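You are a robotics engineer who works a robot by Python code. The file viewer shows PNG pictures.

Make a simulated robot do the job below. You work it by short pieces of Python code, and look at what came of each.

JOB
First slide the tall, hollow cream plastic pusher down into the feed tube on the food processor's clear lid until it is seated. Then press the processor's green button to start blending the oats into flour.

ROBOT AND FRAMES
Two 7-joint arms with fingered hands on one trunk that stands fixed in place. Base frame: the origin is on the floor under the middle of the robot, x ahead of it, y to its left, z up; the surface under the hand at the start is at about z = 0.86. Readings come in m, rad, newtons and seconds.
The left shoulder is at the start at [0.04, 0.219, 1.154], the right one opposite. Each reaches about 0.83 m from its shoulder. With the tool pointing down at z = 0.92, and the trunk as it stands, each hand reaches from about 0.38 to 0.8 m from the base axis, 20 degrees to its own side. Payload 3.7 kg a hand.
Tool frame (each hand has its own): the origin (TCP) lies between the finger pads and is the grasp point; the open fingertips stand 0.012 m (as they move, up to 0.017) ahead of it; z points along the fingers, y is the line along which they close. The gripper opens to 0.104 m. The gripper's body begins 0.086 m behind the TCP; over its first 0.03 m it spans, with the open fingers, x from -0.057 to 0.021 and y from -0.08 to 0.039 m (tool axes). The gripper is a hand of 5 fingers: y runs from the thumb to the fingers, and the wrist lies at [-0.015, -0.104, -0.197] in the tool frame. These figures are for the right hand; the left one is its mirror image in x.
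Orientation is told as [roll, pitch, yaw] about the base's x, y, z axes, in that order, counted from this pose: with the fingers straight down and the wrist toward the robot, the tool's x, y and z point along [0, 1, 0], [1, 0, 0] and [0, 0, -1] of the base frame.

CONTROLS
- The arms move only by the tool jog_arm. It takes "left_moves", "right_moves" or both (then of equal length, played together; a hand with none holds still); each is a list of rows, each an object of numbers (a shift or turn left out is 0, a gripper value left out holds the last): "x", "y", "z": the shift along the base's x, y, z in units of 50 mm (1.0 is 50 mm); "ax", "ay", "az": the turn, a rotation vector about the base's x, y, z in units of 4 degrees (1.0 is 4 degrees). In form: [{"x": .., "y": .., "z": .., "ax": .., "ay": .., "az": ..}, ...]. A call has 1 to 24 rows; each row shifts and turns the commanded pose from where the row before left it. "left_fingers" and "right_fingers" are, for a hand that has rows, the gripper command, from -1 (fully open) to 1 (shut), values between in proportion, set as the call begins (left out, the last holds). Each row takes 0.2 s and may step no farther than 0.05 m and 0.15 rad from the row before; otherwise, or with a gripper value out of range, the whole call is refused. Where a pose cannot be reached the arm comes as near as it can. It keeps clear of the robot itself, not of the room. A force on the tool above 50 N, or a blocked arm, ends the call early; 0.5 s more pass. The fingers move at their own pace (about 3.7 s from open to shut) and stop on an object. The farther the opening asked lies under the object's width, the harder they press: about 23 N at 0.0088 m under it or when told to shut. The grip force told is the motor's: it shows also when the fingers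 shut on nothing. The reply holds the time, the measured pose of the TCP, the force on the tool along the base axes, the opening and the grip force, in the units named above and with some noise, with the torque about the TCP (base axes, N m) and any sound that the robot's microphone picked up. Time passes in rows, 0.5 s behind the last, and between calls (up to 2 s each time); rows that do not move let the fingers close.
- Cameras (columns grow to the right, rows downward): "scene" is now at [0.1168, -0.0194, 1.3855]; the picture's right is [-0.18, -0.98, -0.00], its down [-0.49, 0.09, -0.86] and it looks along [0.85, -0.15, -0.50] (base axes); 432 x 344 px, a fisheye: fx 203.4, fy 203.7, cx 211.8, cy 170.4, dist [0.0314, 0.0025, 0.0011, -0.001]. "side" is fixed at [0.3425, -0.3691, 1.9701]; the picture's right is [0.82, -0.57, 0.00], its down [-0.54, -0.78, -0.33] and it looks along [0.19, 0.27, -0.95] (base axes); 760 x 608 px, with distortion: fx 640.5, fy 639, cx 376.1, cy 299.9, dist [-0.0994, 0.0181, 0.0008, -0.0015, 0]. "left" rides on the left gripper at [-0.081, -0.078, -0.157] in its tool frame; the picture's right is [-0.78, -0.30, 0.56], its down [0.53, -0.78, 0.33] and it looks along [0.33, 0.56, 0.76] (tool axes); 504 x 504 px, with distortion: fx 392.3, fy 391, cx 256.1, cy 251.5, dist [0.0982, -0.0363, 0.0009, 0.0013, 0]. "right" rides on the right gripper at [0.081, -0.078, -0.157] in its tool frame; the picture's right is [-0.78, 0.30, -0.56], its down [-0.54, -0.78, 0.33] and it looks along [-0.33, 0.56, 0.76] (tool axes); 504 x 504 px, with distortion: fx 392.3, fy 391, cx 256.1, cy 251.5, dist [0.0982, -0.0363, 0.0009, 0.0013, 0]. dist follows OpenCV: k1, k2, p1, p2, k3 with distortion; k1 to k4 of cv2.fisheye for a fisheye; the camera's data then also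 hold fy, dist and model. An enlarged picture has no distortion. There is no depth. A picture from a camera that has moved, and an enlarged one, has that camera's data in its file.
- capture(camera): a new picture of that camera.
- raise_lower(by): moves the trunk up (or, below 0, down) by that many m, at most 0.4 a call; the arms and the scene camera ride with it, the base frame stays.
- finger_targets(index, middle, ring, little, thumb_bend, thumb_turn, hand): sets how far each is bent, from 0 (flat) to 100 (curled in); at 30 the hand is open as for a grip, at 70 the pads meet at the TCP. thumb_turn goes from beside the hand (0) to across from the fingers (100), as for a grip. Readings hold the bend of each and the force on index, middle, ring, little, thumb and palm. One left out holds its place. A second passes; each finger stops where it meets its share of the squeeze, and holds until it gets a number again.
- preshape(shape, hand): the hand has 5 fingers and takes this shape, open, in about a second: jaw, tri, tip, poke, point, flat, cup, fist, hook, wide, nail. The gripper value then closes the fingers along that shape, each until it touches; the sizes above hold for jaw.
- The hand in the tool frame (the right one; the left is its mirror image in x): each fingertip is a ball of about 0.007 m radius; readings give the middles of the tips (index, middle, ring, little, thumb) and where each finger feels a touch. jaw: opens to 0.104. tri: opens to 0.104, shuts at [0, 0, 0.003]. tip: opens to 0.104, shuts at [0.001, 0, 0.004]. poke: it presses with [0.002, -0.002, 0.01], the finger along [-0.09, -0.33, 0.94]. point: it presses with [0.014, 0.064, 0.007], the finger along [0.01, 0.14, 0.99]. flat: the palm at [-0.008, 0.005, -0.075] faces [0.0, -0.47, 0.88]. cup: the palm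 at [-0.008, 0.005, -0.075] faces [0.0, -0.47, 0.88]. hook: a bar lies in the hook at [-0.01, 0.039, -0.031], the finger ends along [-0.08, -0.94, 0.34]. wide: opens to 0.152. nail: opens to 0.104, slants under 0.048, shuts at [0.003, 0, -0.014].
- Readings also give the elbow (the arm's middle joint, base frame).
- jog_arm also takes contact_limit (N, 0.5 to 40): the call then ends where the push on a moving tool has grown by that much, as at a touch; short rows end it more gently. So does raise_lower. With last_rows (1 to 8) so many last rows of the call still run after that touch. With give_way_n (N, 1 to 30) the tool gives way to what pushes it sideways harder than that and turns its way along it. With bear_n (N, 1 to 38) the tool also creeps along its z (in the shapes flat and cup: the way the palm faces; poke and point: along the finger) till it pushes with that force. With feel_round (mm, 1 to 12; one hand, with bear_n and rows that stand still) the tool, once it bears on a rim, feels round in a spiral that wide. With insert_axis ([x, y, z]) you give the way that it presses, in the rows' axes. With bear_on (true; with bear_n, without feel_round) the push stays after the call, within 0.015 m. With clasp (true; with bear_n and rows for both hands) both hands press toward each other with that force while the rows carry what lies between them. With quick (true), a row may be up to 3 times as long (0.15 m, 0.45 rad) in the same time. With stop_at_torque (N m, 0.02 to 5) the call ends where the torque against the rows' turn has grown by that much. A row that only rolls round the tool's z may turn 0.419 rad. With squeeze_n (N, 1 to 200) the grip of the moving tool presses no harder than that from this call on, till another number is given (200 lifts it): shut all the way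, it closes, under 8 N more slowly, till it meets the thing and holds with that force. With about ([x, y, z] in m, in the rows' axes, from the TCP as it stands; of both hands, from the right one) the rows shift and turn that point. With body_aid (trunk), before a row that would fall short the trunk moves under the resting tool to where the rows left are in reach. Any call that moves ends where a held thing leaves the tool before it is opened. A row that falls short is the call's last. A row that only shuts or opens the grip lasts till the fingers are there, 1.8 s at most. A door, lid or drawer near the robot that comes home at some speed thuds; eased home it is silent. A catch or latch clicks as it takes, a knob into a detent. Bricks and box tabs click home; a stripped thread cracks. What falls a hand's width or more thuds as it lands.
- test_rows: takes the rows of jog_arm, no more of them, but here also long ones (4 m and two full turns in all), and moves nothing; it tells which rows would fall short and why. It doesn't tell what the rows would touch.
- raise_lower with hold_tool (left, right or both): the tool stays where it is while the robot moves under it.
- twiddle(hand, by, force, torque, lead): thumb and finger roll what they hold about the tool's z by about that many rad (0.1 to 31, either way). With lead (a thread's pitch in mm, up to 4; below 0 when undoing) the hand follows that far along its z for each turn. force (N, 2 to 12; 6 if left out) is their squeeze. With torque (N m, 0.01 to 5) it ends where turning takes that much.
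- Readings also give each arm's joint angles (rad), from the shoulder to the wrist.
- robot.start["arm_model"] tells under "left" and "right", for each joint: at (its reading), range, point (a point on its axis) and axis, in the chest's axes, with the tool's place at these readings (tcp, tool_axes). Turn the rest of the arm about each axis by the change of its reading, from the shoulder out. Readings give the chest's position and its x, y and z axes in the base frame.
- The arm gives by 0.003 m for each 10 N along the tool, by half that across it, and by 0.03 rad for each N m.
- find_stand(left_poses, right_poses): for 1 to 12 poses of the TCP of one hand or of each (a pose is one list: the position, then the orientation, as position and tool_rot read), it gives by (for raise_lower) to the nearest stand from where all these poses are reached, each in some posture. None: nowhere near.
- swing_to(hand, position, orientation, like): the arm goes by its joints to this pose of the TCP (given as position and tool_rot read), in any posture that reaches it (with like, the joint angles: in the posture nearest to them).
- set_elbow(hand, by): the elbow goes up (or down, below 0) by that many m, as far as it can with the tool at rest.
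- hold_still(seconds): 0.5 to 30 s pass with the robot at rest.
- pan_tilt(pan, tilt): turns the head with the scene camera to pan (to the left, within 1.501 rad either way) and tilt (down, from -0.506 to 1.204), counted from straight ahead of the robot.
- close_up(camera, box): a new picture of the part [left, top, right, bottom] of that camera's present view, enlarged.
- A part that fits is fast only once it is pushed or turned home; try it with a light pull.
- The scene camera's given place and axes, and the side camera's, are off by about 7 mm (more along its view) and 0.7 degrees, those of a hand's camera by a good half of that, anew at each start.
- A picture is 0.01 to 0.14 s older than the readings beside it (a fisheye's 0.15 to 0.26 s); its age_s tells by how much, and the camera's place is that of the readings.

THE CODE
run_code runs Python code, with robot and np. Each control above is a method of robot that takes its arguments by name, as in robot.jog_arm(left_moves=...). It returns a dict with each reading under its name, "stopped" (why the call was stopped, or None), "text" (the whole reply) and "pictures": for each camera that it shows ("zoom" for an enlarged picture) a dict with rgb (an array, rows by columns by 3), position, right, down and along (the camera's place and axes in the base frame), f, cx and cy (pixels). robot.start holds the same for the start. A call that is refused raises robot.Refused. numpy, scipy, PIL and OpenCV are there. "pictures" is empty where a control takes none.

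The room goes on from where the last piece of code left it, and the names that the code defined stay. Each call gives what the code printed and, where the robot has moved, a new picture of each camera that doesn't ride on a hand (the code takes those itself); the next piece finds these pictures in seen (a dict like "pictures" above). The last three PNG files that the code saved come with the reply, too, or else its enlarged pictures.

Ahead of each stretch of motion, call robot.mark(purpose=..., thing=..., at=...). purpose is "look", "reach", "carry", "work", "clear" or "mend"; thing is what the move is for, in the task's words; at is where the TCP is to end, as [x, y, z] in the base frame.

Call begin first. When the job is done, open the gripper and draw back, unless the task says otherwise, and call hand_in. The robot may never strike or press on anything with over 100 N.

Request:
begin()

```text
The code runs in /workdir/runs/start0.
time: 0.0
left_position: [0.3601, -0.0274, 1.3559]
left_tool_rot: [0.002, -0.002, 0.0]
left_contact_force: [-0.8, 0.2, 0.3]
left_wrist_torque: [0.01, 0.02, -0.03]
left_finger_gap: 0.1037
left_gripper_force: 0.0
left_shape: jaw
left_bend: [30.0, 30.0, 30.0, 30.0, 30.0, 97.0]
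left_finger forces: [0.0, 0.0, 0.0, 0.0, 0.0, 0.0]
left_fingertips: [[-0.0065, 0.0572, 0.0027], [0.0118, 0.0594, 0.0042], [0.0284, 0.0603, -0.0001], [0.0425, 0.0569, -0.0199], [0.0003, -0.0582, 0.002]]
left_joint angles: [2.499, 0.138, -1.342, 1.307, 1.785, -1.895, 1.237]
left_elbow: [0.2261, 0.2443, 1.409]
right_position: [0.3501, -0.2937, 1.3461]
right_tool_rot: [0.001, 0.001, -0.001]
right_contact_force: [-0.8, -0.5, -0.4]
right_wrist_torque: [0.0, 0.0, 0.01]
right_finger_gap: 0.1037
right_gripper_force: 0.0
right_shape: jaw
right_bend: [30.0, 30.0, 30.0, 30.0, 30.0, 97.0]
right_finger forces: [0.1, 0.1, 0.0, 0.0, 0.1, 0.1]
right_fingertips: [[0.0063, 0.0579, 0.0029], [-0.0116, 0.0587, 0.004], [-0.0286, 0.0587, -0.0007], [-0.0432, 0.0575, -0.0185], [0.0, -0.0591, 0.0023]]
right_joint angles: [0.054, 2.325, 0.761, 1.618, 2.175, -1.557, 0.532]
right_elbow: [0.0413, -0.4417, 1.3802]
trunk travel left (down, up): [-0.391, 0.081]
chest position: [-0.0005, -0.0017, 1.153]
chest axes: [[1.0, -0.0002, -0.0007], [0.0002, 1.0, 0.0015], [0.0007, -0.0015, 1.0]]
head pan, tilt: [-0.18, 0.525]
at 0 s; pictures: scene, side
```

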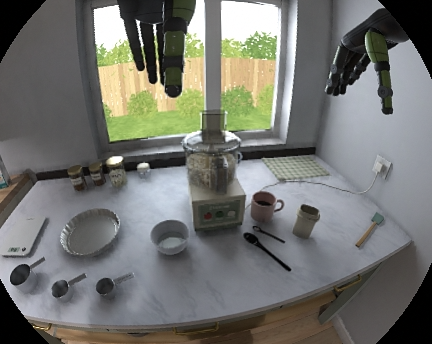

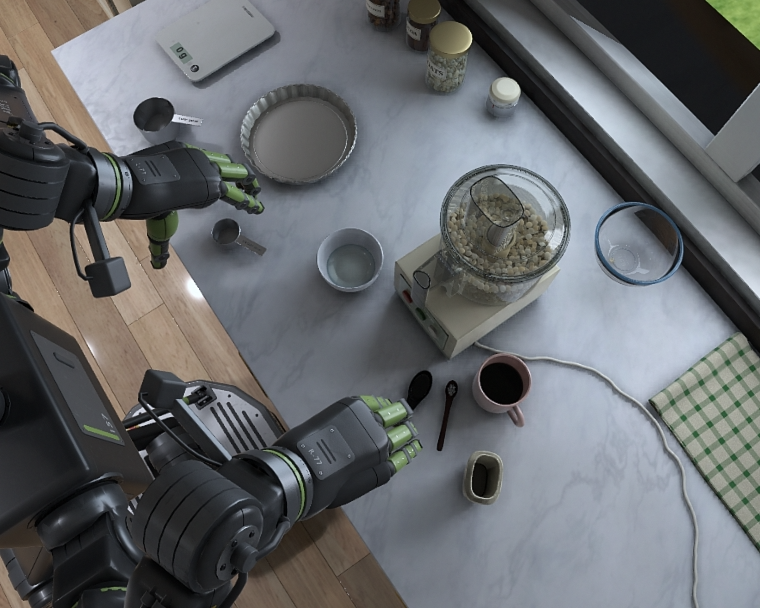

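```python
import json
from PIL import Image
s=robot.start
print(s.keys())
for k,p in s['pictures'].items():
    print(k,{a:b for a,b in p.items() if a!='rgb'})
print(s['arm_model'])
z1=robot.close_up(camera='scene',box=[170,100,260,240])
z2=robot.close_up(camera='scene',box=[277,190,337,250])
z3=robot.close_up(camera='side',box=[430,425,540,530])
for i,z in enumerate([z1,z2,z3]):
    p=z['pictures']['zoom']; print({a:b for a,b in p.items() if a!='rgb'},p['rgb'].shape)
    Image.fromarray(p['rgb']).save(f'z{i+1}.png')
```

```text
dict_keys(['stopped', 'text', 'time', 'left_position', 'left_tool_rot', 'left_contact_force', 'left_wrist_torque', 'left_finger_gap', 'left_gripper_force', 'left_shape', 'left_bend', 'left_finger forces', 'left_fingertips', 'left_joint angles', 'left_elbow', 'right_position', 'right_tool_rot', 'right_contact_force', 'right_wrist_torque', 'right_finger_gap', 'right_gripper_force', 'right_shape', 'right_bend', 'right_finger forces', 'right_fingertips', 'right_joint angles', 'right_elbow', 'trunk travel left (down, up)', 'chest position', 'chest axes', 'head pan, tilt', 'pictures', 'arm_model'])
scene {'position': array([ 0.1168, -0.0194,  1.3855]), 'right': array([-0.1784, -0.984 , -0.0013]), 'down': array([-0.4939,  0.0907, -0.8648]), 'along': array([ 0.851 , -0.1536, -0.5022]), 'f': 203.4, 'cx': 211.8, 'cy': 170.4, 'fy': 203.7, 'dist': array([ 0.0314,  0.0025,  0.0011, -0.001 ]), 'model': 'fisheye', 'age_s': 0.207}
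right {'position': array([ 0.2733, -0.2132,  1.5032]), 'right': array([ 0.2955, -0.7777,  0.5549]), 'down': array([-0.7773, -0.5334, -0.3335]), 'along': array([ 0.5553, -0.3328, -0.7621]), 'f': 392.3, 'cx': 256.1, 'cy': 251.5, 'fy': 391.0, 'dist': array([ 0.0982, -0.0363,  0.0009,  0.0013,  0.    ]), 'model': 'radial', 'age_s': 0.112}
left {'position': array([ 0.2817, -0.1099,  1.5131]), 'right': array([-0.2949, -0.7762, -0.5573]), 'down': array([-0.7771,  0.5343, -0.3329]), 'along': array([ 0.556 ,  0.3349, -0.7607]), 'f': 392.3, 'cx': 256.1, 'cy': 251.5, 'fy': 391.0, 'dist': array([ 0.0982, -0.0363,  0.0009,  0.0013,  0.    ]), 'model': 'radial', 'age_s': 0.127}
side {'position': array([ 0.3425, -0.3691,  1.9701]), 'right': array([ 0.8197, -0.5729,  0.    ]), 'down': array([-0.5417, -0.7751, -0.3251]), 'along': array([ 0.1862,  0.2665, -0.9457]), 'f': 640.5, 'cx': 376.1, 'cy': 299.9, 'fy': 639.0, 'dist': array([-0.0994,  0.0181,  0.0008, -0.0015,  0.    ]), 'model': 'radial', 'age_s': 0.128}
{'left': {'at': [2.50001, 0.1384, -1.34198, 1.30743, 1.7846, -1.89473, 1.23709], 'range': [[-1.15192, 2.96706], [-0.40143, 2.56563], [-2.56563, 2.56563], [0.03491, 2.51327], [-2.86234, 2.86234], [-2.00713, 2.00713], [-3.00197, 3.00197]], 'point': [[0.0392, 0.1523, 0.0004], [0.0392, 0.2209, 0.0003], [0.0956, 0.2341, 0.0758], [0.2251, 0.2457, 0.2569], [0.2423, 0.1696, 0.3125], [0.2535, -0.0086, 0.4007], [0.2866, -0.0087, 0.3568]], 'axis': [[0.0, -1.0, 0.0015], [-0.8015, 0.0009, 0.598], [-0.5923, -0.1391, -0.7936], [0.7993, -0.2256, -0.557], [-0.0561, 0.8948, -0.4429], [-0.7543, -0.3287, -0.5684], [-0.6023, 0.0017, 0.7983]], 'slides': [False, False, False, False, False, False, False], 'tcp': [0.358, -0.024, 0.2035], 'tool_axes': [[0.0001, 1.0, -0.0021], [1.0, -0.0001, 0.0006], [0.0006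, -0.0021, -1.0]]}, 'right': {'at': [0.05498, 2.32513, 0.76079, 1.61809, 2.17503, -1.55753, 0.5318], 'range': [[-1.15192, 2.96706], [-0.40143, 2.56563], [-2.56563, 2.56563], [0.03491, 2.51327], [-2.86234, 2.86234], [-2.00713, 2.00713], [-3.00197, 3.00197]], 'point': [[0.0392, -0.1489, 0.0008], [0.0392, -0.2174, 0.0009], [0.0356, -0.2867, 0.0661], [0.0411, -0.4388, 0.229], [0.1062, -0.4054, 0.2908], [0.2448, -0.3044, 0.392], [0.278, -0.3045, 0.3481]], 'axis': [[0.0, -1.0, 0.0015], [-0.9985, -0.0001, -0.0555], [-0.038, -0.7277, 0.6849], [-0.7177, 0.4968, 0.4879], [0.6963, 0.5069, 0.5081], [0.4036, -0.8619, 0.3069], [0.6027, -0.0019, -0.7979]], 'slides': [False, False, False, False, False, False, False], 'tcp': [0.3495, -0.2898, 0.1948], 'tool_axes': [[0.0012, 1.0, -0.0014], [1.0, -0.0012, 0.0012], [0.0012, -0.0014, -1.0]]}}
{'position': array([ 0.1168, -0.0194,  1.3855]), 'right': array([-0.1784, -0.984 , -0.0013]), 'down': array([-0.4939,  0.0907, -0.8648]), 'along': array([ 0.851 , -0.1536, -0.5022]), 'f': 595.1, 'cx': 205.8, 'cy': 217.3, 'age_s': 0.207} (432, 432, 3)
{'position': array([ 0.1168, -0.0194,  1.3855]), 'right': array([-0.1784, -0.984 , -0.0013]), 'down': array([-0.4939,  0.0907, -0.8648]), 'along': array([ 0.851 , -0.1536, -0.5022]), 'f': 1070.3, 'cx': -355.7, 'cy': -87.6, 'age_s': 0.207} (432, 432, 3)
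{'position': array([ 0.3425, -0.3691,  1.9701]), 'right': array([ 0.8197, -0.5729,  0.    ]), 'down': array([-0.5417, -0.7751, -0.3251]), 'along': array([ 0.1862,  0.2665, -0.9457]), 'f': 3559.4, 'cx': -235.7, 'cy': -700.1, 'age_s': 0.128} (607, 760, 3)
at 0 s; pictures: z1.png, z2.png, z3.png
```

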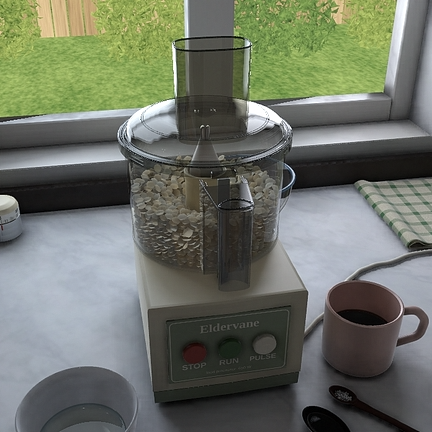

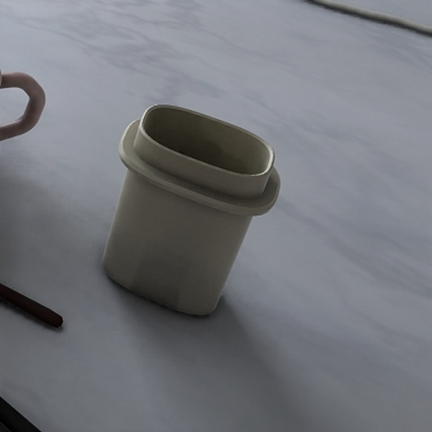

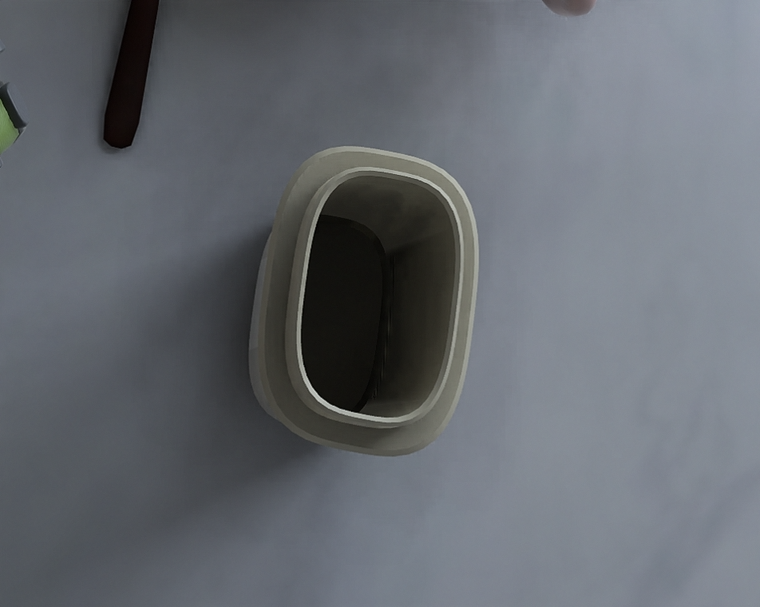

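```python
Z={'proc_scene':z1['pictures']['zoom'],'push_scene':z2['pictures']['zoom'],'push_side':z3['pictures']['zoom']}
def zoom(name,cam,box,save=True):
    p=robot.close_up(camera=cam,box=box)['pictures']['zoom']; Z[name]=p
    if save: Image.fromarray(p['rgb']).save(name+'.png')
    print(name,{a:b for a,b in p.items() if a!='rgb'},p['rgb'].shape)
    return p
zoom('tube_side','side',[430,150,570,262]);
p=zoom('tube_scene','scene',[189,100,239,150]);Image.fromarray(p['rgb']).resize((864,864),Image.LANCZOS).save('tube_scene.png')
zoom('btn_side','side',[370,240,490,370]);
```

```text
tube_side {'position': array([ 0.3425, -0.3691,  1.9701]), 'right': array([ 0.8197, -0.5729,  0.    ]), 'down': array([-0.5417, -0.7751, -0.3251]), 'along': array([ 0.1862,  0.2665, -0.9457]), 'f': 3385.0, 'cx': -284.0, 'cy': 807.5, 'age_s': 0.128} (607, 760, 3)
tube_scene {'position': array([ 0.1168, -0.0194,  1.3855]), 'right': array([-0.1784, -0.984 , -0.0013]), 'down': array([-0.4939,  0.0907, -0.8648]), 'along': array([ 0.851 , -0.1536, -0.5022]), 'f': 1611.6, 'cx': 197.9, 'cy': 587.2, 'age_s': 0.207} (432, 432, 3)
btn_side {'position': array([ 0.3425, -0.3691,  1.9701]), 'right': array([ 0.8197, -0.5729,  0.    ]), 'down': array([-0.5417, -0.7751, -0.3251]), 'along': array([ 0.1862,  0.2665, -0.9457]), 'f': 2968.6, 'cx': 128.7, 'cy': 279.6, 'age_s': 0.128} (607, 760, 3)
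at 0 s; pictures: tube_side.png, tube_scene.png, btn_side.png
```

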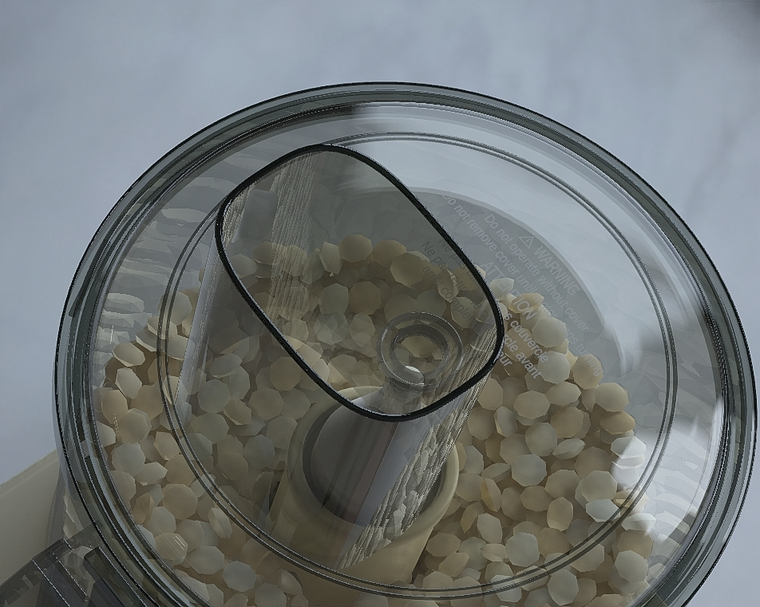

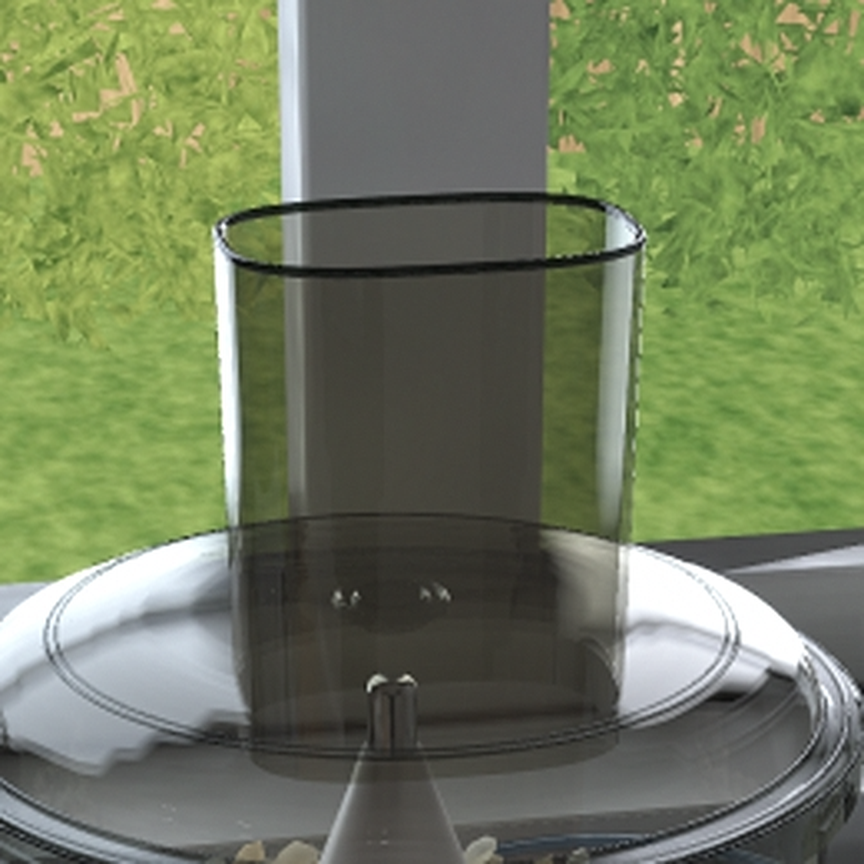

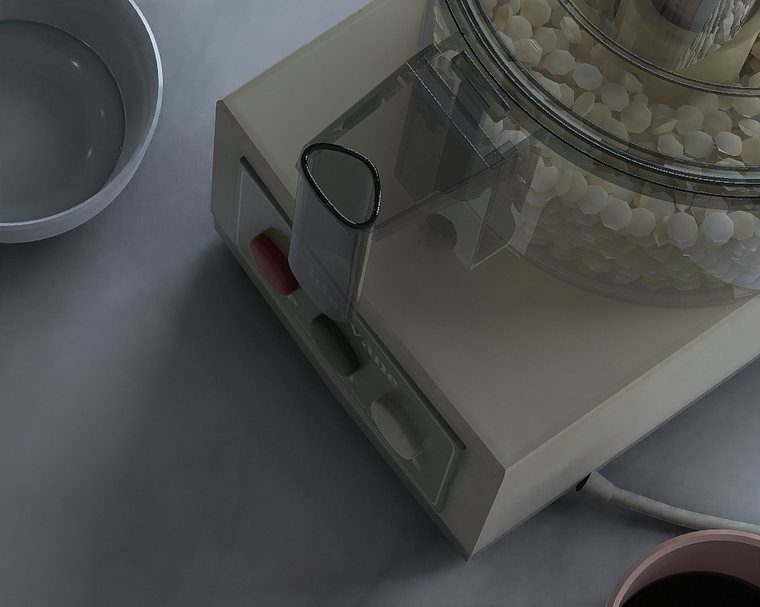

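```python
for c in ['left','right']:
    p=robot.capture(camera=c)['pictures'][c]; Z[c+'0']=p
    Image.fromarray(p['rgb']).resize((1008,1008),Image.LANCZOS).save(c+'0.png')
p=zoom('btn_scene','scene',[189,190,249,240]);Image.fromarray(p['rgb']).resize((p['rgb'].shape[1]*2,p['rgb'].shape[0]*2),Image.LANCZOS).save('btn_scene.png')
```

```text
btn_scene {'position': array([ 0.1168, -0.0194,  1.3855]), 'right': array([-0.1784, -0.984 , -0.0013]), 'down': array([-0.4939,  0.0907, -0.8648]), 'along': array([ 0.851 , -0.1536, -0.5022]), 'f': 1402.1, 'cx': 163.1, 'cy': -103.0, 'age_s': 0.207} (432, 432, 3)
at 0 s; pictures: left0.png, right0.png, btn_scene.png
```

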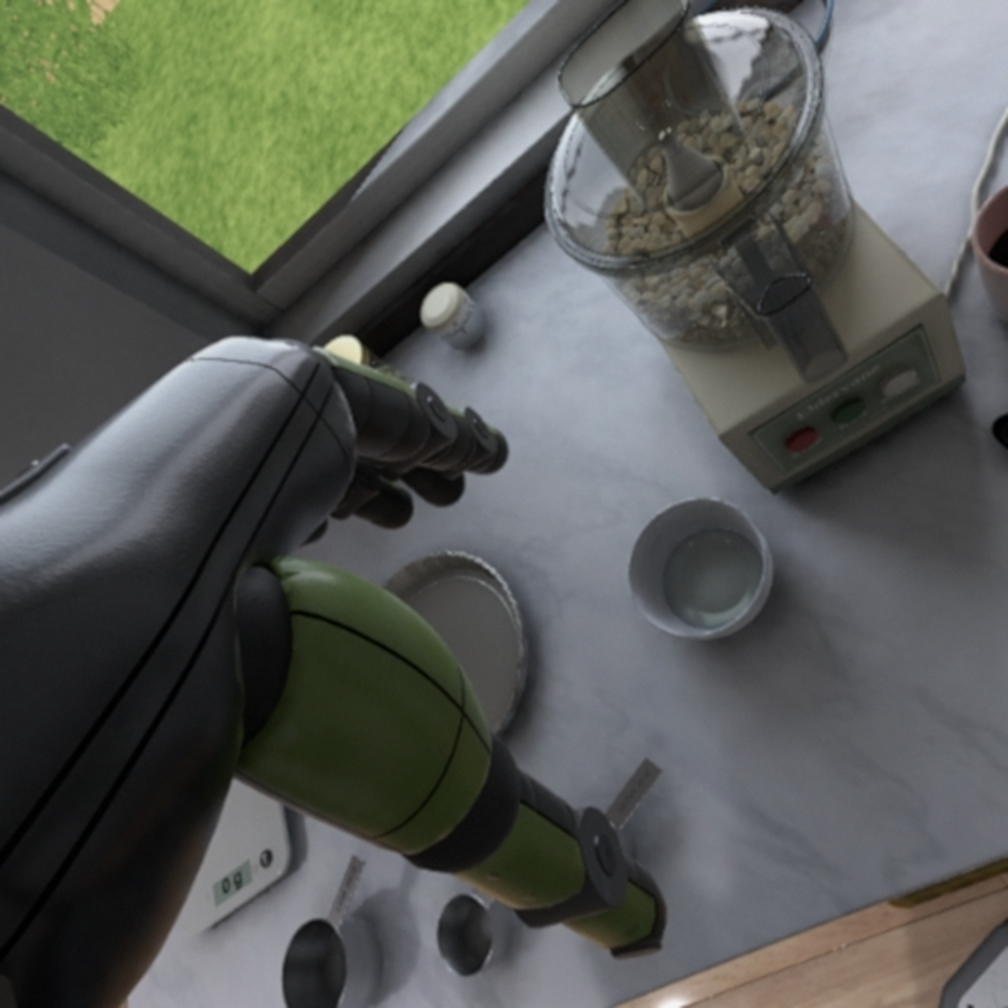

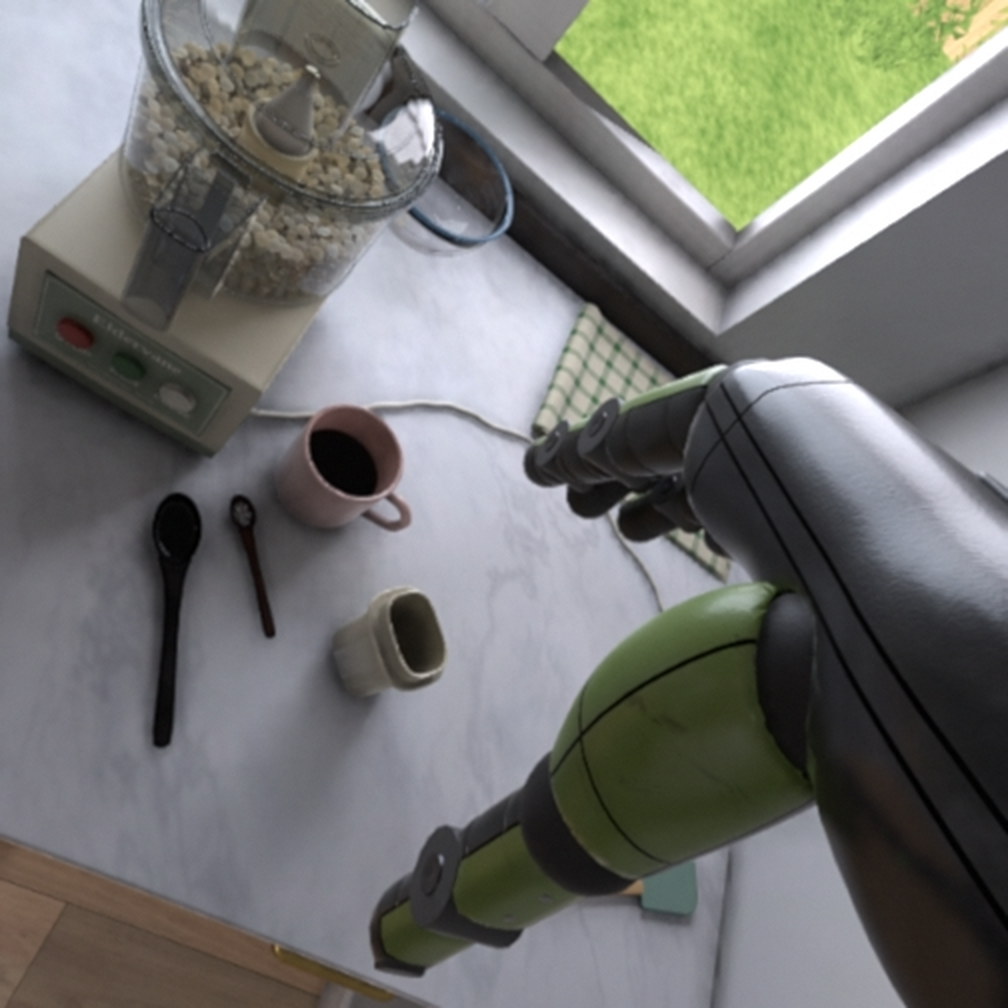

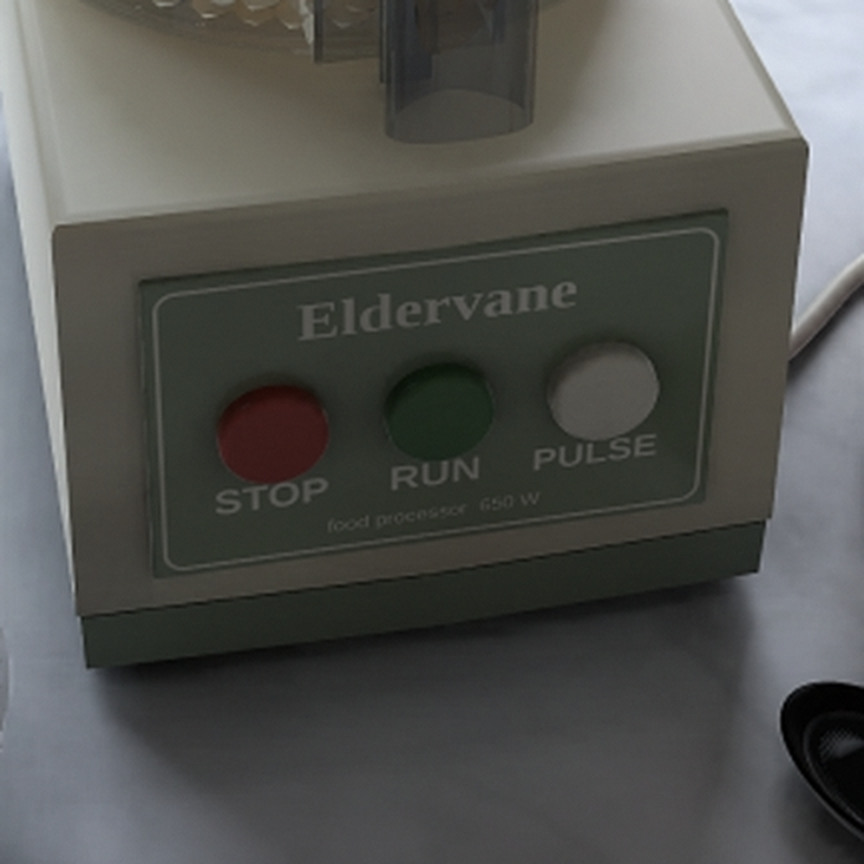

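```python
def zoom(name,cam,box,k=None,gain=1.0):
    p=robot.close_up(camera=cam,box=box)['pictures']['zoom']; p['cam']=cam; Z[name]=p
    if k is None: k=1 if cam=='side' else 2
    im=np.clip(p['rgb'].astype(float)*gain,0,255).astype(np.uint8)
    Image.fromarray(im).resize((im.shape[1]*k,im.shape[0]*k),Image.LANCZOS).save(name+'.png')
    print(name,p['f'],p['cx'],p['cy'],p['rgb'].shape,'shown x',k)
    return p
zoom('push_right','right',[150,276,240,366],gain=1.3);
zoom('btn_right','right',[0,100,145,245],gain=1.5);
zoom('btn_left','left',[350,120,495,265],gain=1.5);
```

```text
push_right 2208.8 593.6 -137.3 (504, 504, 3) shown x 2
btn_right 1384.5 881.7 526.8 (504, 504, 3) shown x 2
btn_left 1378.4 -317.1 456.7 (504, 504, 3) shown x 2
at 0 s; pictures: push_right.png, btn_right.png, btn_left.png
```

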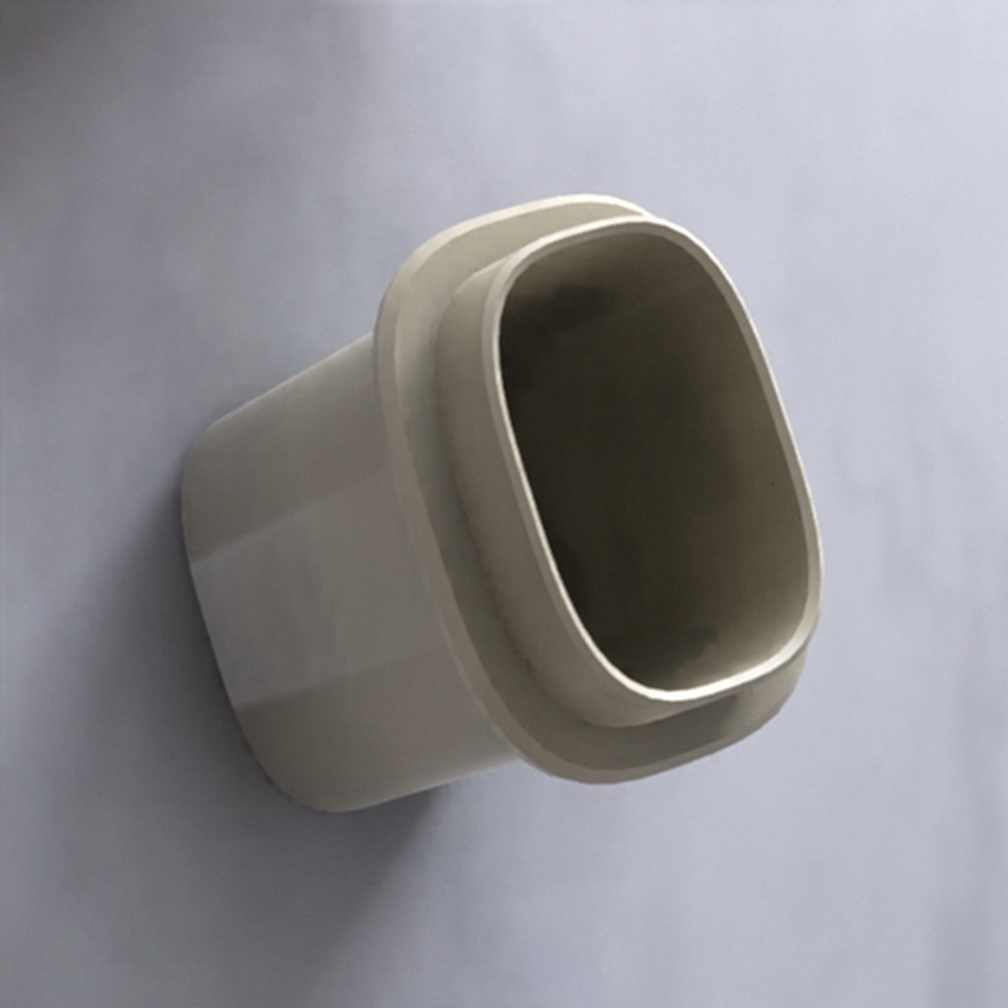

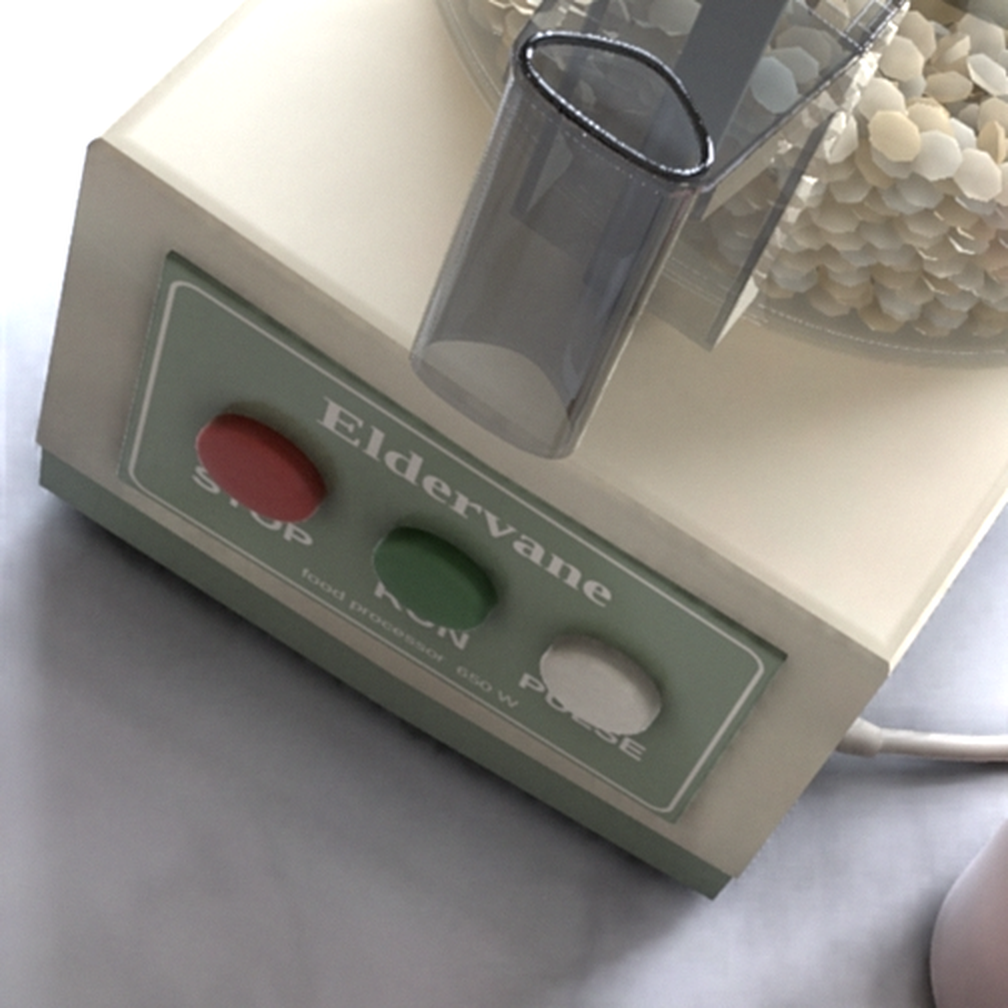

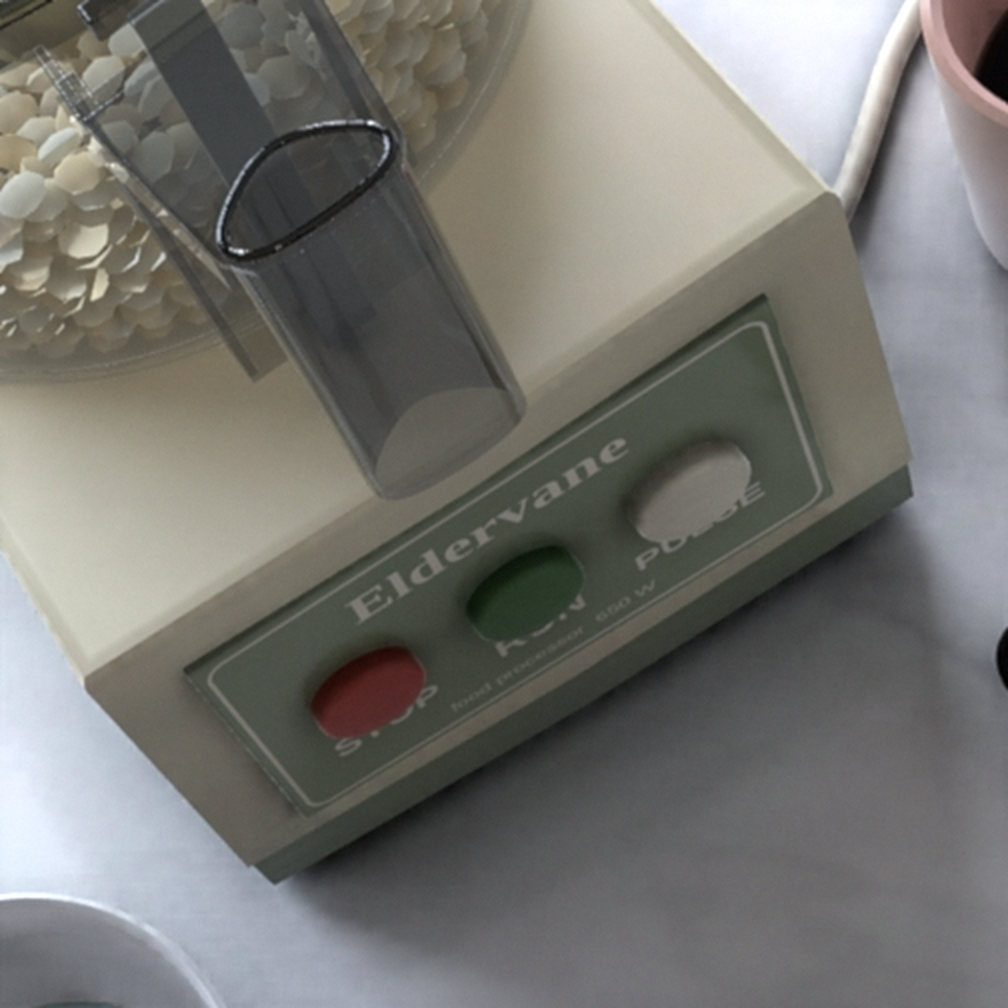

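```python
zoom('tube_left','left',[265,0,375,110],gain=1.3);
zoom('tube_right','right',[110,0,220,110],gain=1.2);
zoom('lid_scene','scene',[178,125,248,195],gain=1.3);
```

```text
tube_left 1830.4 -39.6 1147.9 (504, 504, 3) shown x 2
tube_right 1831.8 668.2 1147.9 (504, 504, 3) shown x 2
lid_scene 1225.6 208.2 280.7 (432, 432, 3) shown x 2
at 0 s; pictures: tube_left.png, tube_right.png, lid_scene.png
```

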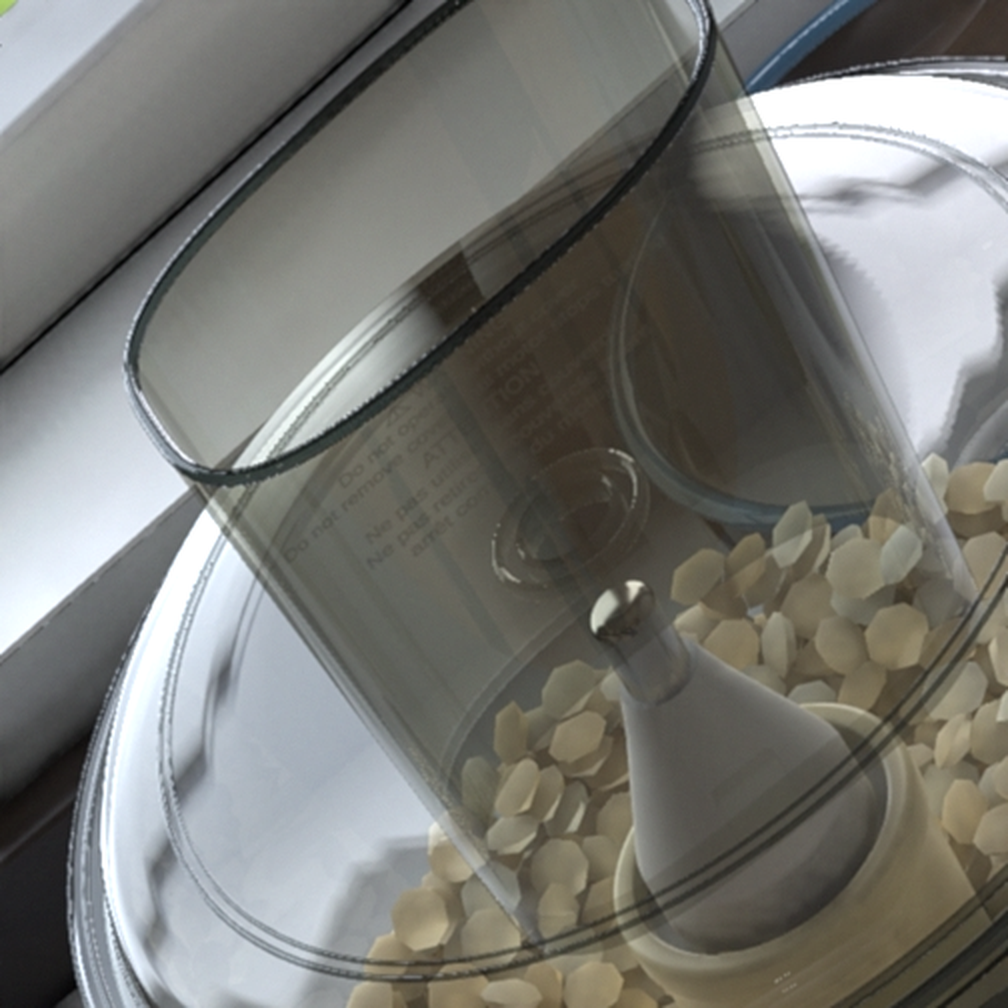

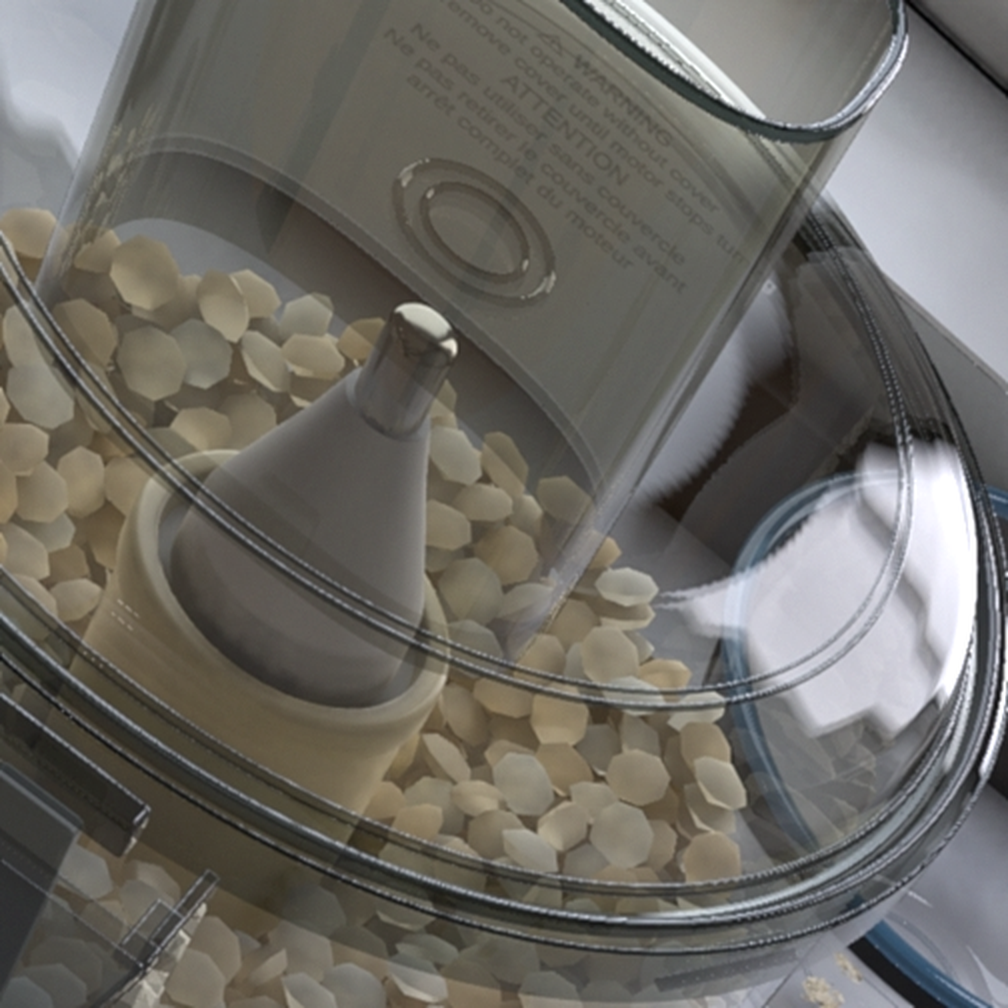

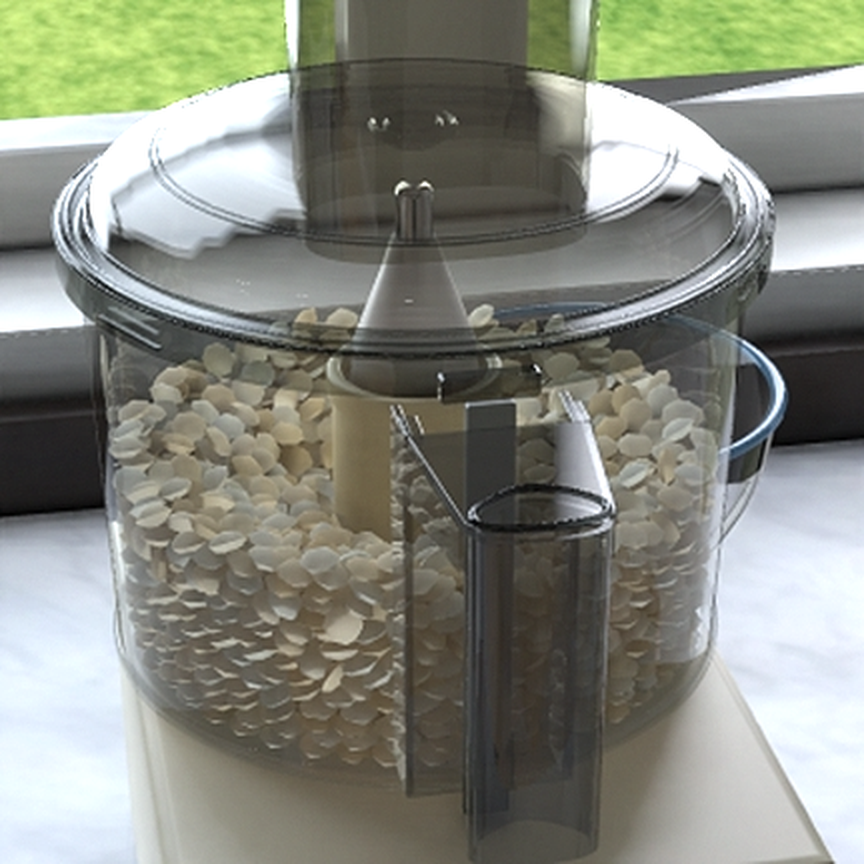

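```python
from scipy.optimize import least_squares
from scipy.spatial.transform import Rotation as Rot
import cv2
np.set_printoptions(precision=4,suppress=True,linewidth=160)
for n in Z:
    if 'cam' not in Z[n]: Z[n]['cam']=n.split('_')[-1].rstrip('0')
K={n:(1 if Z[n]['cam']=='side' else 2) for n in Z}; K['push_scene']=1;K['proc_scene']=1
def campose(p,c=None):
    R=np.array([p['right'],p['down'],p['along']]).T
    U,_,Vt=np.linalg.svd(R);R=U@Vt
    o=np.array(p['position'],float)
    if c is not None:
        o=o+R@c[:3]; R=R@Rot.from_rotvec(c[3:]).as_matrix()
    return o,R
def proj(n,X,C):
    p=Z[n];o,R=campose(p,C.get(p['cam']))
    q=(np.atleast_2d(X)-o)@R
    uv=np.c_[p['f']*q[:,0]/q[:,2]+p['cx'],p['f']*q[:,1]/q[:,2]+p['cy']]
    return (uv+.5)*K[n]-.5
def ray(n,uv,C):
    p=Z[n];o,R=campose(p,C.get(p['cam']))
    uv=(np.atleast_2d(uv)+.5)/K[n]-.5
    d=np.c_[(uv[:,0]-p['cx'])/p['f'],(uv[:,1]-p['cy'])/p['f'],np.ones(len(uv))]@R.T
    return o,d/np.linalg.norm(d,axis=1)[:,None]
def onz(n,uv,z,C):
    o,d=ray(n,uv,C); return o+d*((z-o[2])/d[:,2])[:,None]
def tri(obs,C):
    A=np.zeros((3,3));b=np.zeros(3)
    for n,uv in obs.items():
        o,d=ray(n,uv,C);M=np.eye(3)-np.outer(d[0],d[0]);A+=M;b+=M@o
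    return np.linalg.solve(A,b)
PT={
'pTL':dict(btn_scene=(139,281),btn_right=(170,253),btn_left=(184,668),btn_side=(241,158)),
'pTR':dict(btn_scene=(729,210),btn_right=(786,656),btn_left=(766,296),btn_side=(464,449)),
'pBL':dict(btn_scene=(155,578),btn_right=(119,476),btn_left=(306,817)),
'pBR':dict(btn_scene=(706,501),btn_right=(674,823),btn_left=(832,494),btn_side=(438,511)),
'bBL':dict(btn_scene=(87,668),btn_right=(40,483),btn_left=(275,884)),
'bBR':dict(btn_scene=(757,572),btn_right=(714,898),btn_left=(913,495),btn_side=(468,562)),
'cBL':dict(btn_scene=(76,616),btn_right=(36,441),btn_left=(249,866),btn_side=(211,211)),
'cBR':dict(btn_scene=(773,517),btn_right=(737,878),btn_left=(912,462)),
'red':dict(btn_scene=(273,439),btn_right=(258,473),btn_left=(370,697)),
'green':dict(btn_scene=(439,416),btn_right=(433,583),btn_left=(527,598)),
'white':dict(btn_scene=(605,395),btn_right=(599,690),btn_left=(692,497)),
'ring':dict(tube_side=(421,349),tube_left=(570,520),tube_right=(474,231),tube_scene=(392,598)),
}
for k,o in PT.items(): print(k,tri(o,{}))
CV={'tube':dict(
tube_side=[(325,147),(350,152),(380,170),(420,210),(460,255),(490,295),(500,325),(497,355),(480,378),(450,398),(420,413),(395,418),(365,411),(335,394),(300,363),(265,320),(235,280),(220,245),(219,220),(230,198),(260,175),(295,155)],
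tube_scene=[(219,228),(240,214),(300,204),(400,198),(500,195),(570,197),(620,211),(642,235),(620,254),(560,262),(450,268),(350,273),(280,271),(235,258)],
tube_left=[(460,3),(380,65),(300,140),(220,215),(160,290),(132,350),(140,410),(180,462),(225,477),(280,465),(350,425),(430,362),(520,285),(600,212),(670,135),(705,65),(703,10)],
tube_right=[(575,5),(640,55),(700,97),(760,126),(810,132),(860,108),(895,55),(897,10)]),
'ptop':dict(
push_side=[(370,167),(410,173),(445,192),(461,225),(463,270),(457,330),(445,385),(425,413),(390,423),(350,417),(318,401),(300,370),(297,330),(302,270),(313,215),(335,178)],
push_right=[(640,216),(690,233),(730,283),(770,370),(805,480),(822,570),(812,630),(770,675),(710,698),(660,701),(610,675),(565,610),(525,520),(495,420),(483,340),(495,280),(530,246),(590,223)],
push_scene=[(160,104),(200,112),(240,127),(268,145),(274,160),(265,174),(240,176),(200,165),(165,150),(143,132),(142,115)])}
def sup(q,N=240):
    x,y,z,yaw,a,b,e=q
    t=np.linspace(0,2*np.pi,N+1)
    r=(np.abs(np.cos(t)/a)**e+np.abs(np.sin(t)/b)**e)**(-1/e)
    return np.c_[x+r*np.cos(t+yaw),y+r*np.sin(t+yaw),np.full(N+1,z)]
def cdist(poly,pts):
    pts=np.array(pts,float);A=poly[:-1];D=poly[1:]-A
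    w=pts[:,None]-A[None];t=np.clip((w*D).sum(2)/(D*D).sum(1),0,1)
    e=w-t[...,None]*D;d=np.linalg.norm(e,axis=2);j=d.argmin(1);i=np.arange(len(pts))
    sg=np.sign(D[j,0]*w[i,j,1]-D[j,1]*w[i,j,0])
    return d[i,j]*sg
t0=tri(dict(tube_side=(360,283),tube_scene=(430,233)),{});p0=tri(dict(push_side=(380,295),push_right=(652,460),push_scene=(207,140)),{})
print(t0,p0)
cams=['scene','side','left','right']
SG={'scene':np.r_[.004,.004,.007,[np.radians(.45)]*3],'side':np.r_[.004,.004,.007,[np.radians(.45)]*3],'left':np.r_[.0025,.0025,.004,[np.radians(.27)]*3],'right':np.r_[.0025,.0025,.004,[np.radians(.27)]*3]}
def unpack(x):
    C={c:x[6*i:6*i+6] for i,c in enumerate(cams)};j=24
    P={k:x[j+3*i:j+3*i+3] for i,k in enumerate(PT)};j+=3*len(PT)
    Q={k:x[j+7*i:j+7*i+7] for i,k in enumerate(CV)}
    return C,P,Q
def res(x):
    C,P,Q=unpack(x);r=[C[c]/SG[c] for c in cams]
    for k,o in PT.items():
        for n,uv in o.items(): r.append((proj(n,P[k],C)[0]-uv)/(1.2*K[n]))
    for k,o in CV.items():
        S=sup(Q[k])
        for n,pts in o.items(): r.append(cdist(proj(n,S,C),pts)/(1.2*K[n]))
    r.append(np.array([P['pTL'][2]-P['pTR'][2],P['bBL'][2]-P['bBR'][2],P['cBL'][2]-P['cBR'][2]])/.0005)
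    return np.concatenate(r)
x0=np.r_[np.zeros(24),np.concatenate([tri(o,{}) for o in PT.values()]),t0,np.radians(95),.036,.025,3,p0,np.radians(48),.037,.024,3]
f=least_squares(res,x0,x_scale='jac',loss='soft_l1');C,P,Q=unpack(f.x)
print(np.sqrt(np.mean(f.fun**2)))
for c in C: print(c,C[c][:3],np.degrees(C[c][3:]))
for k in P: print(k,P[k])
for k in Q: print(k,Q[k],np.degrees(Q[k][3]))
sd=np.sqrt(np.diag(np.linalg.inv(f.jac.T@f.jac)));print(sd[-14:])
```

```text
pTL [ 0.6001 -0.071   0.9779]
pTR [ 0.599  -0.2045  0.9797]
pBL [ 0.6036 -0.0694  0.8845]
pBR [ 0.5993 -0.2043  0.8901]
bBL [ 0.6079 -0.052   0.8532]
bBR [ 0.6046 -0.2217  0.8578]
cBL [ 0.6038 -0.0518  0.8749]
cBR [ 0.6016 -0.222   0.8799]
red [ 0.598  -0.0978  0.9291]
green [ 0.5975 -0.1368  0.9302]
white [ 0.596  -0.1758  0.9319]
ring [ 0.7338 -0.1377  1.1543]
[ 0.6939 -0.1358  1.2377] [ 0.5126 -0.4149  0.9664]
0.5360685463100489
scene [0.008  0.0015 0.0135] [-0.0757  0.0647  0.2857]
side [ 0.0001  0.0013 -0.0022] [ 0.1759 -0.1357  0.2317]
left [-0.0005  0.0011 -0.0014] [-0.3178 -0.0289  0.0865]
right [-0.0004 -0.0021 -0.0005] [-0.1815  0.283  -0.3554]
pTL [ 0.5956 -0.0733  0.9824]
pTR [ 0.5954 -0.2051  0.9824]
pBL [ 0.5957 -0.0731  0.8939]
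pBR [ 0.595  -0.2047  0.8952]
bBL [ 0.5997 -0.0561  0.8637]
bBR [ 0.5999 -0.222   0.8637]
cBL [ 0.5982 -0.0546  0.8829]
cBR [ 0.5979 -0.2233  0.883 ]
red [ 0.5911 -0.1007  0.9363]
green [ 0.5915 -0.139   0.9361]
white [ 0.5909 -0.1774  0.9364]
ring [ 0.7324 -0.1391  1.1526]
tube [ 0.6926 -0.1391  1.2344  1.5708  0.0372  0.0252  3.0704] 90.0000840411754
ptop [ 0.5111 -0.4142  0.9692  0.7874  0.0333  0.0218  3.0035] 45.111883135067295
[0.0058 0.0025 0.0042 0.0086 0.0005 0.0004 0.0729 0.0044 0.0041 0.0072 0.0086 0.0004 0.0003 0.0805]
at 0 s; pictures: none, as the robot has not moved
```

```python
from PIL import ImageDraw
def overlay(n,curves,C,fn=None,gain=1.4,k=None,pts=[]):
    p=Z[n];k=k or max(K[n],2 if p['cam']!='side' else 1)
    im=Image.fromarray(np.clip(p['rgb']*gain,0,255).astype(np.uint8));im=im.resize((im.width*k,im.height*k),Image.LANCZOS)
    d=ImageDraw.Draw(im);cols=['red','lime','cyan','yellow','magenta','orange','white']
    for i,S in enumerate(curves):
        uv=(proj(n,S,C)+.5)/K[n]*k-.5
        for u in uv[::3]: d.ellipse([u[0]-1,u[1]-1,u[0]+1,u[1]+1],fill=cols[i%7])
    for X in pts:
        u=(proj(n,X,C)[0]+.5)/K[n]*k-.5; d.ellipse([u[0]-4,u[1]-4,u[0]+4,u[1]+4],outline='red')
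    im.save(fn or 'o_'+n+'.png')
q=Q['ptop']
fl=dict(push_side=[(345,146),(390,150),(435,165),(466,195),(478,240),(477,300),(468,365),(452,420),(430,447),(395,456),(345,449),(300,433),(270,400),(259,350),(265,290),(280,215),(305,165)],
 push_right=[(585,194),(520,205),(450,229),(400,268),(383,320),(388,390),(415,500),(460,620),(510,720),(555,762),(600,771),(670,760),(740,734)])
bt=dict(push_scene=[(104,268),(112,281),(135,294),(165,307),(195,315),(212,313)],push_right=[(183,470),(182,520),(195,590),(220,670),(250,745),(285,793),(330,812)],push_side=[(250,330),(249,370),(256,285),(258,398)])
for nm,o,z in [('flange',fl,.955),('bottom',bt,.86)]:
    g=least_squares(lambda v:np.concatenate([cdist(proj(n,sup([q[0],q[1],v[0],q[3],v[1],v[2],3]),C),pts)/K[n] for n,pts in o.items()]),[z,.036,.025],x_scale=.001)
    print(nm,g.x,np.sqrt(np.mean(g.fun**2)));Q[nm]=np.array([q[0],q[1],g.x[0],q[3],g.x[1],g.x[2],3])
under=Q['bottom'].copy();under[2]=Q['flange'][2]-.02
fl2=Q['flange'].copy();fl2[2]-=.004
for n in ['push_side','push_right','push_scene']: overlay(n,[sup(Q['ptop']),sup(Q['flange']),sup(Q['bottom']),sup(under),sup(fl2)],C)
```

```text
flange [0.9536 0.0404 0.0289] 1.8549279499874958
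bottom [0.8596 0.0326 0.0207] 1.0184771835194837
at 0 s; pictures: o_push_side.png, o_push_right.png, o_push_scene.png
```

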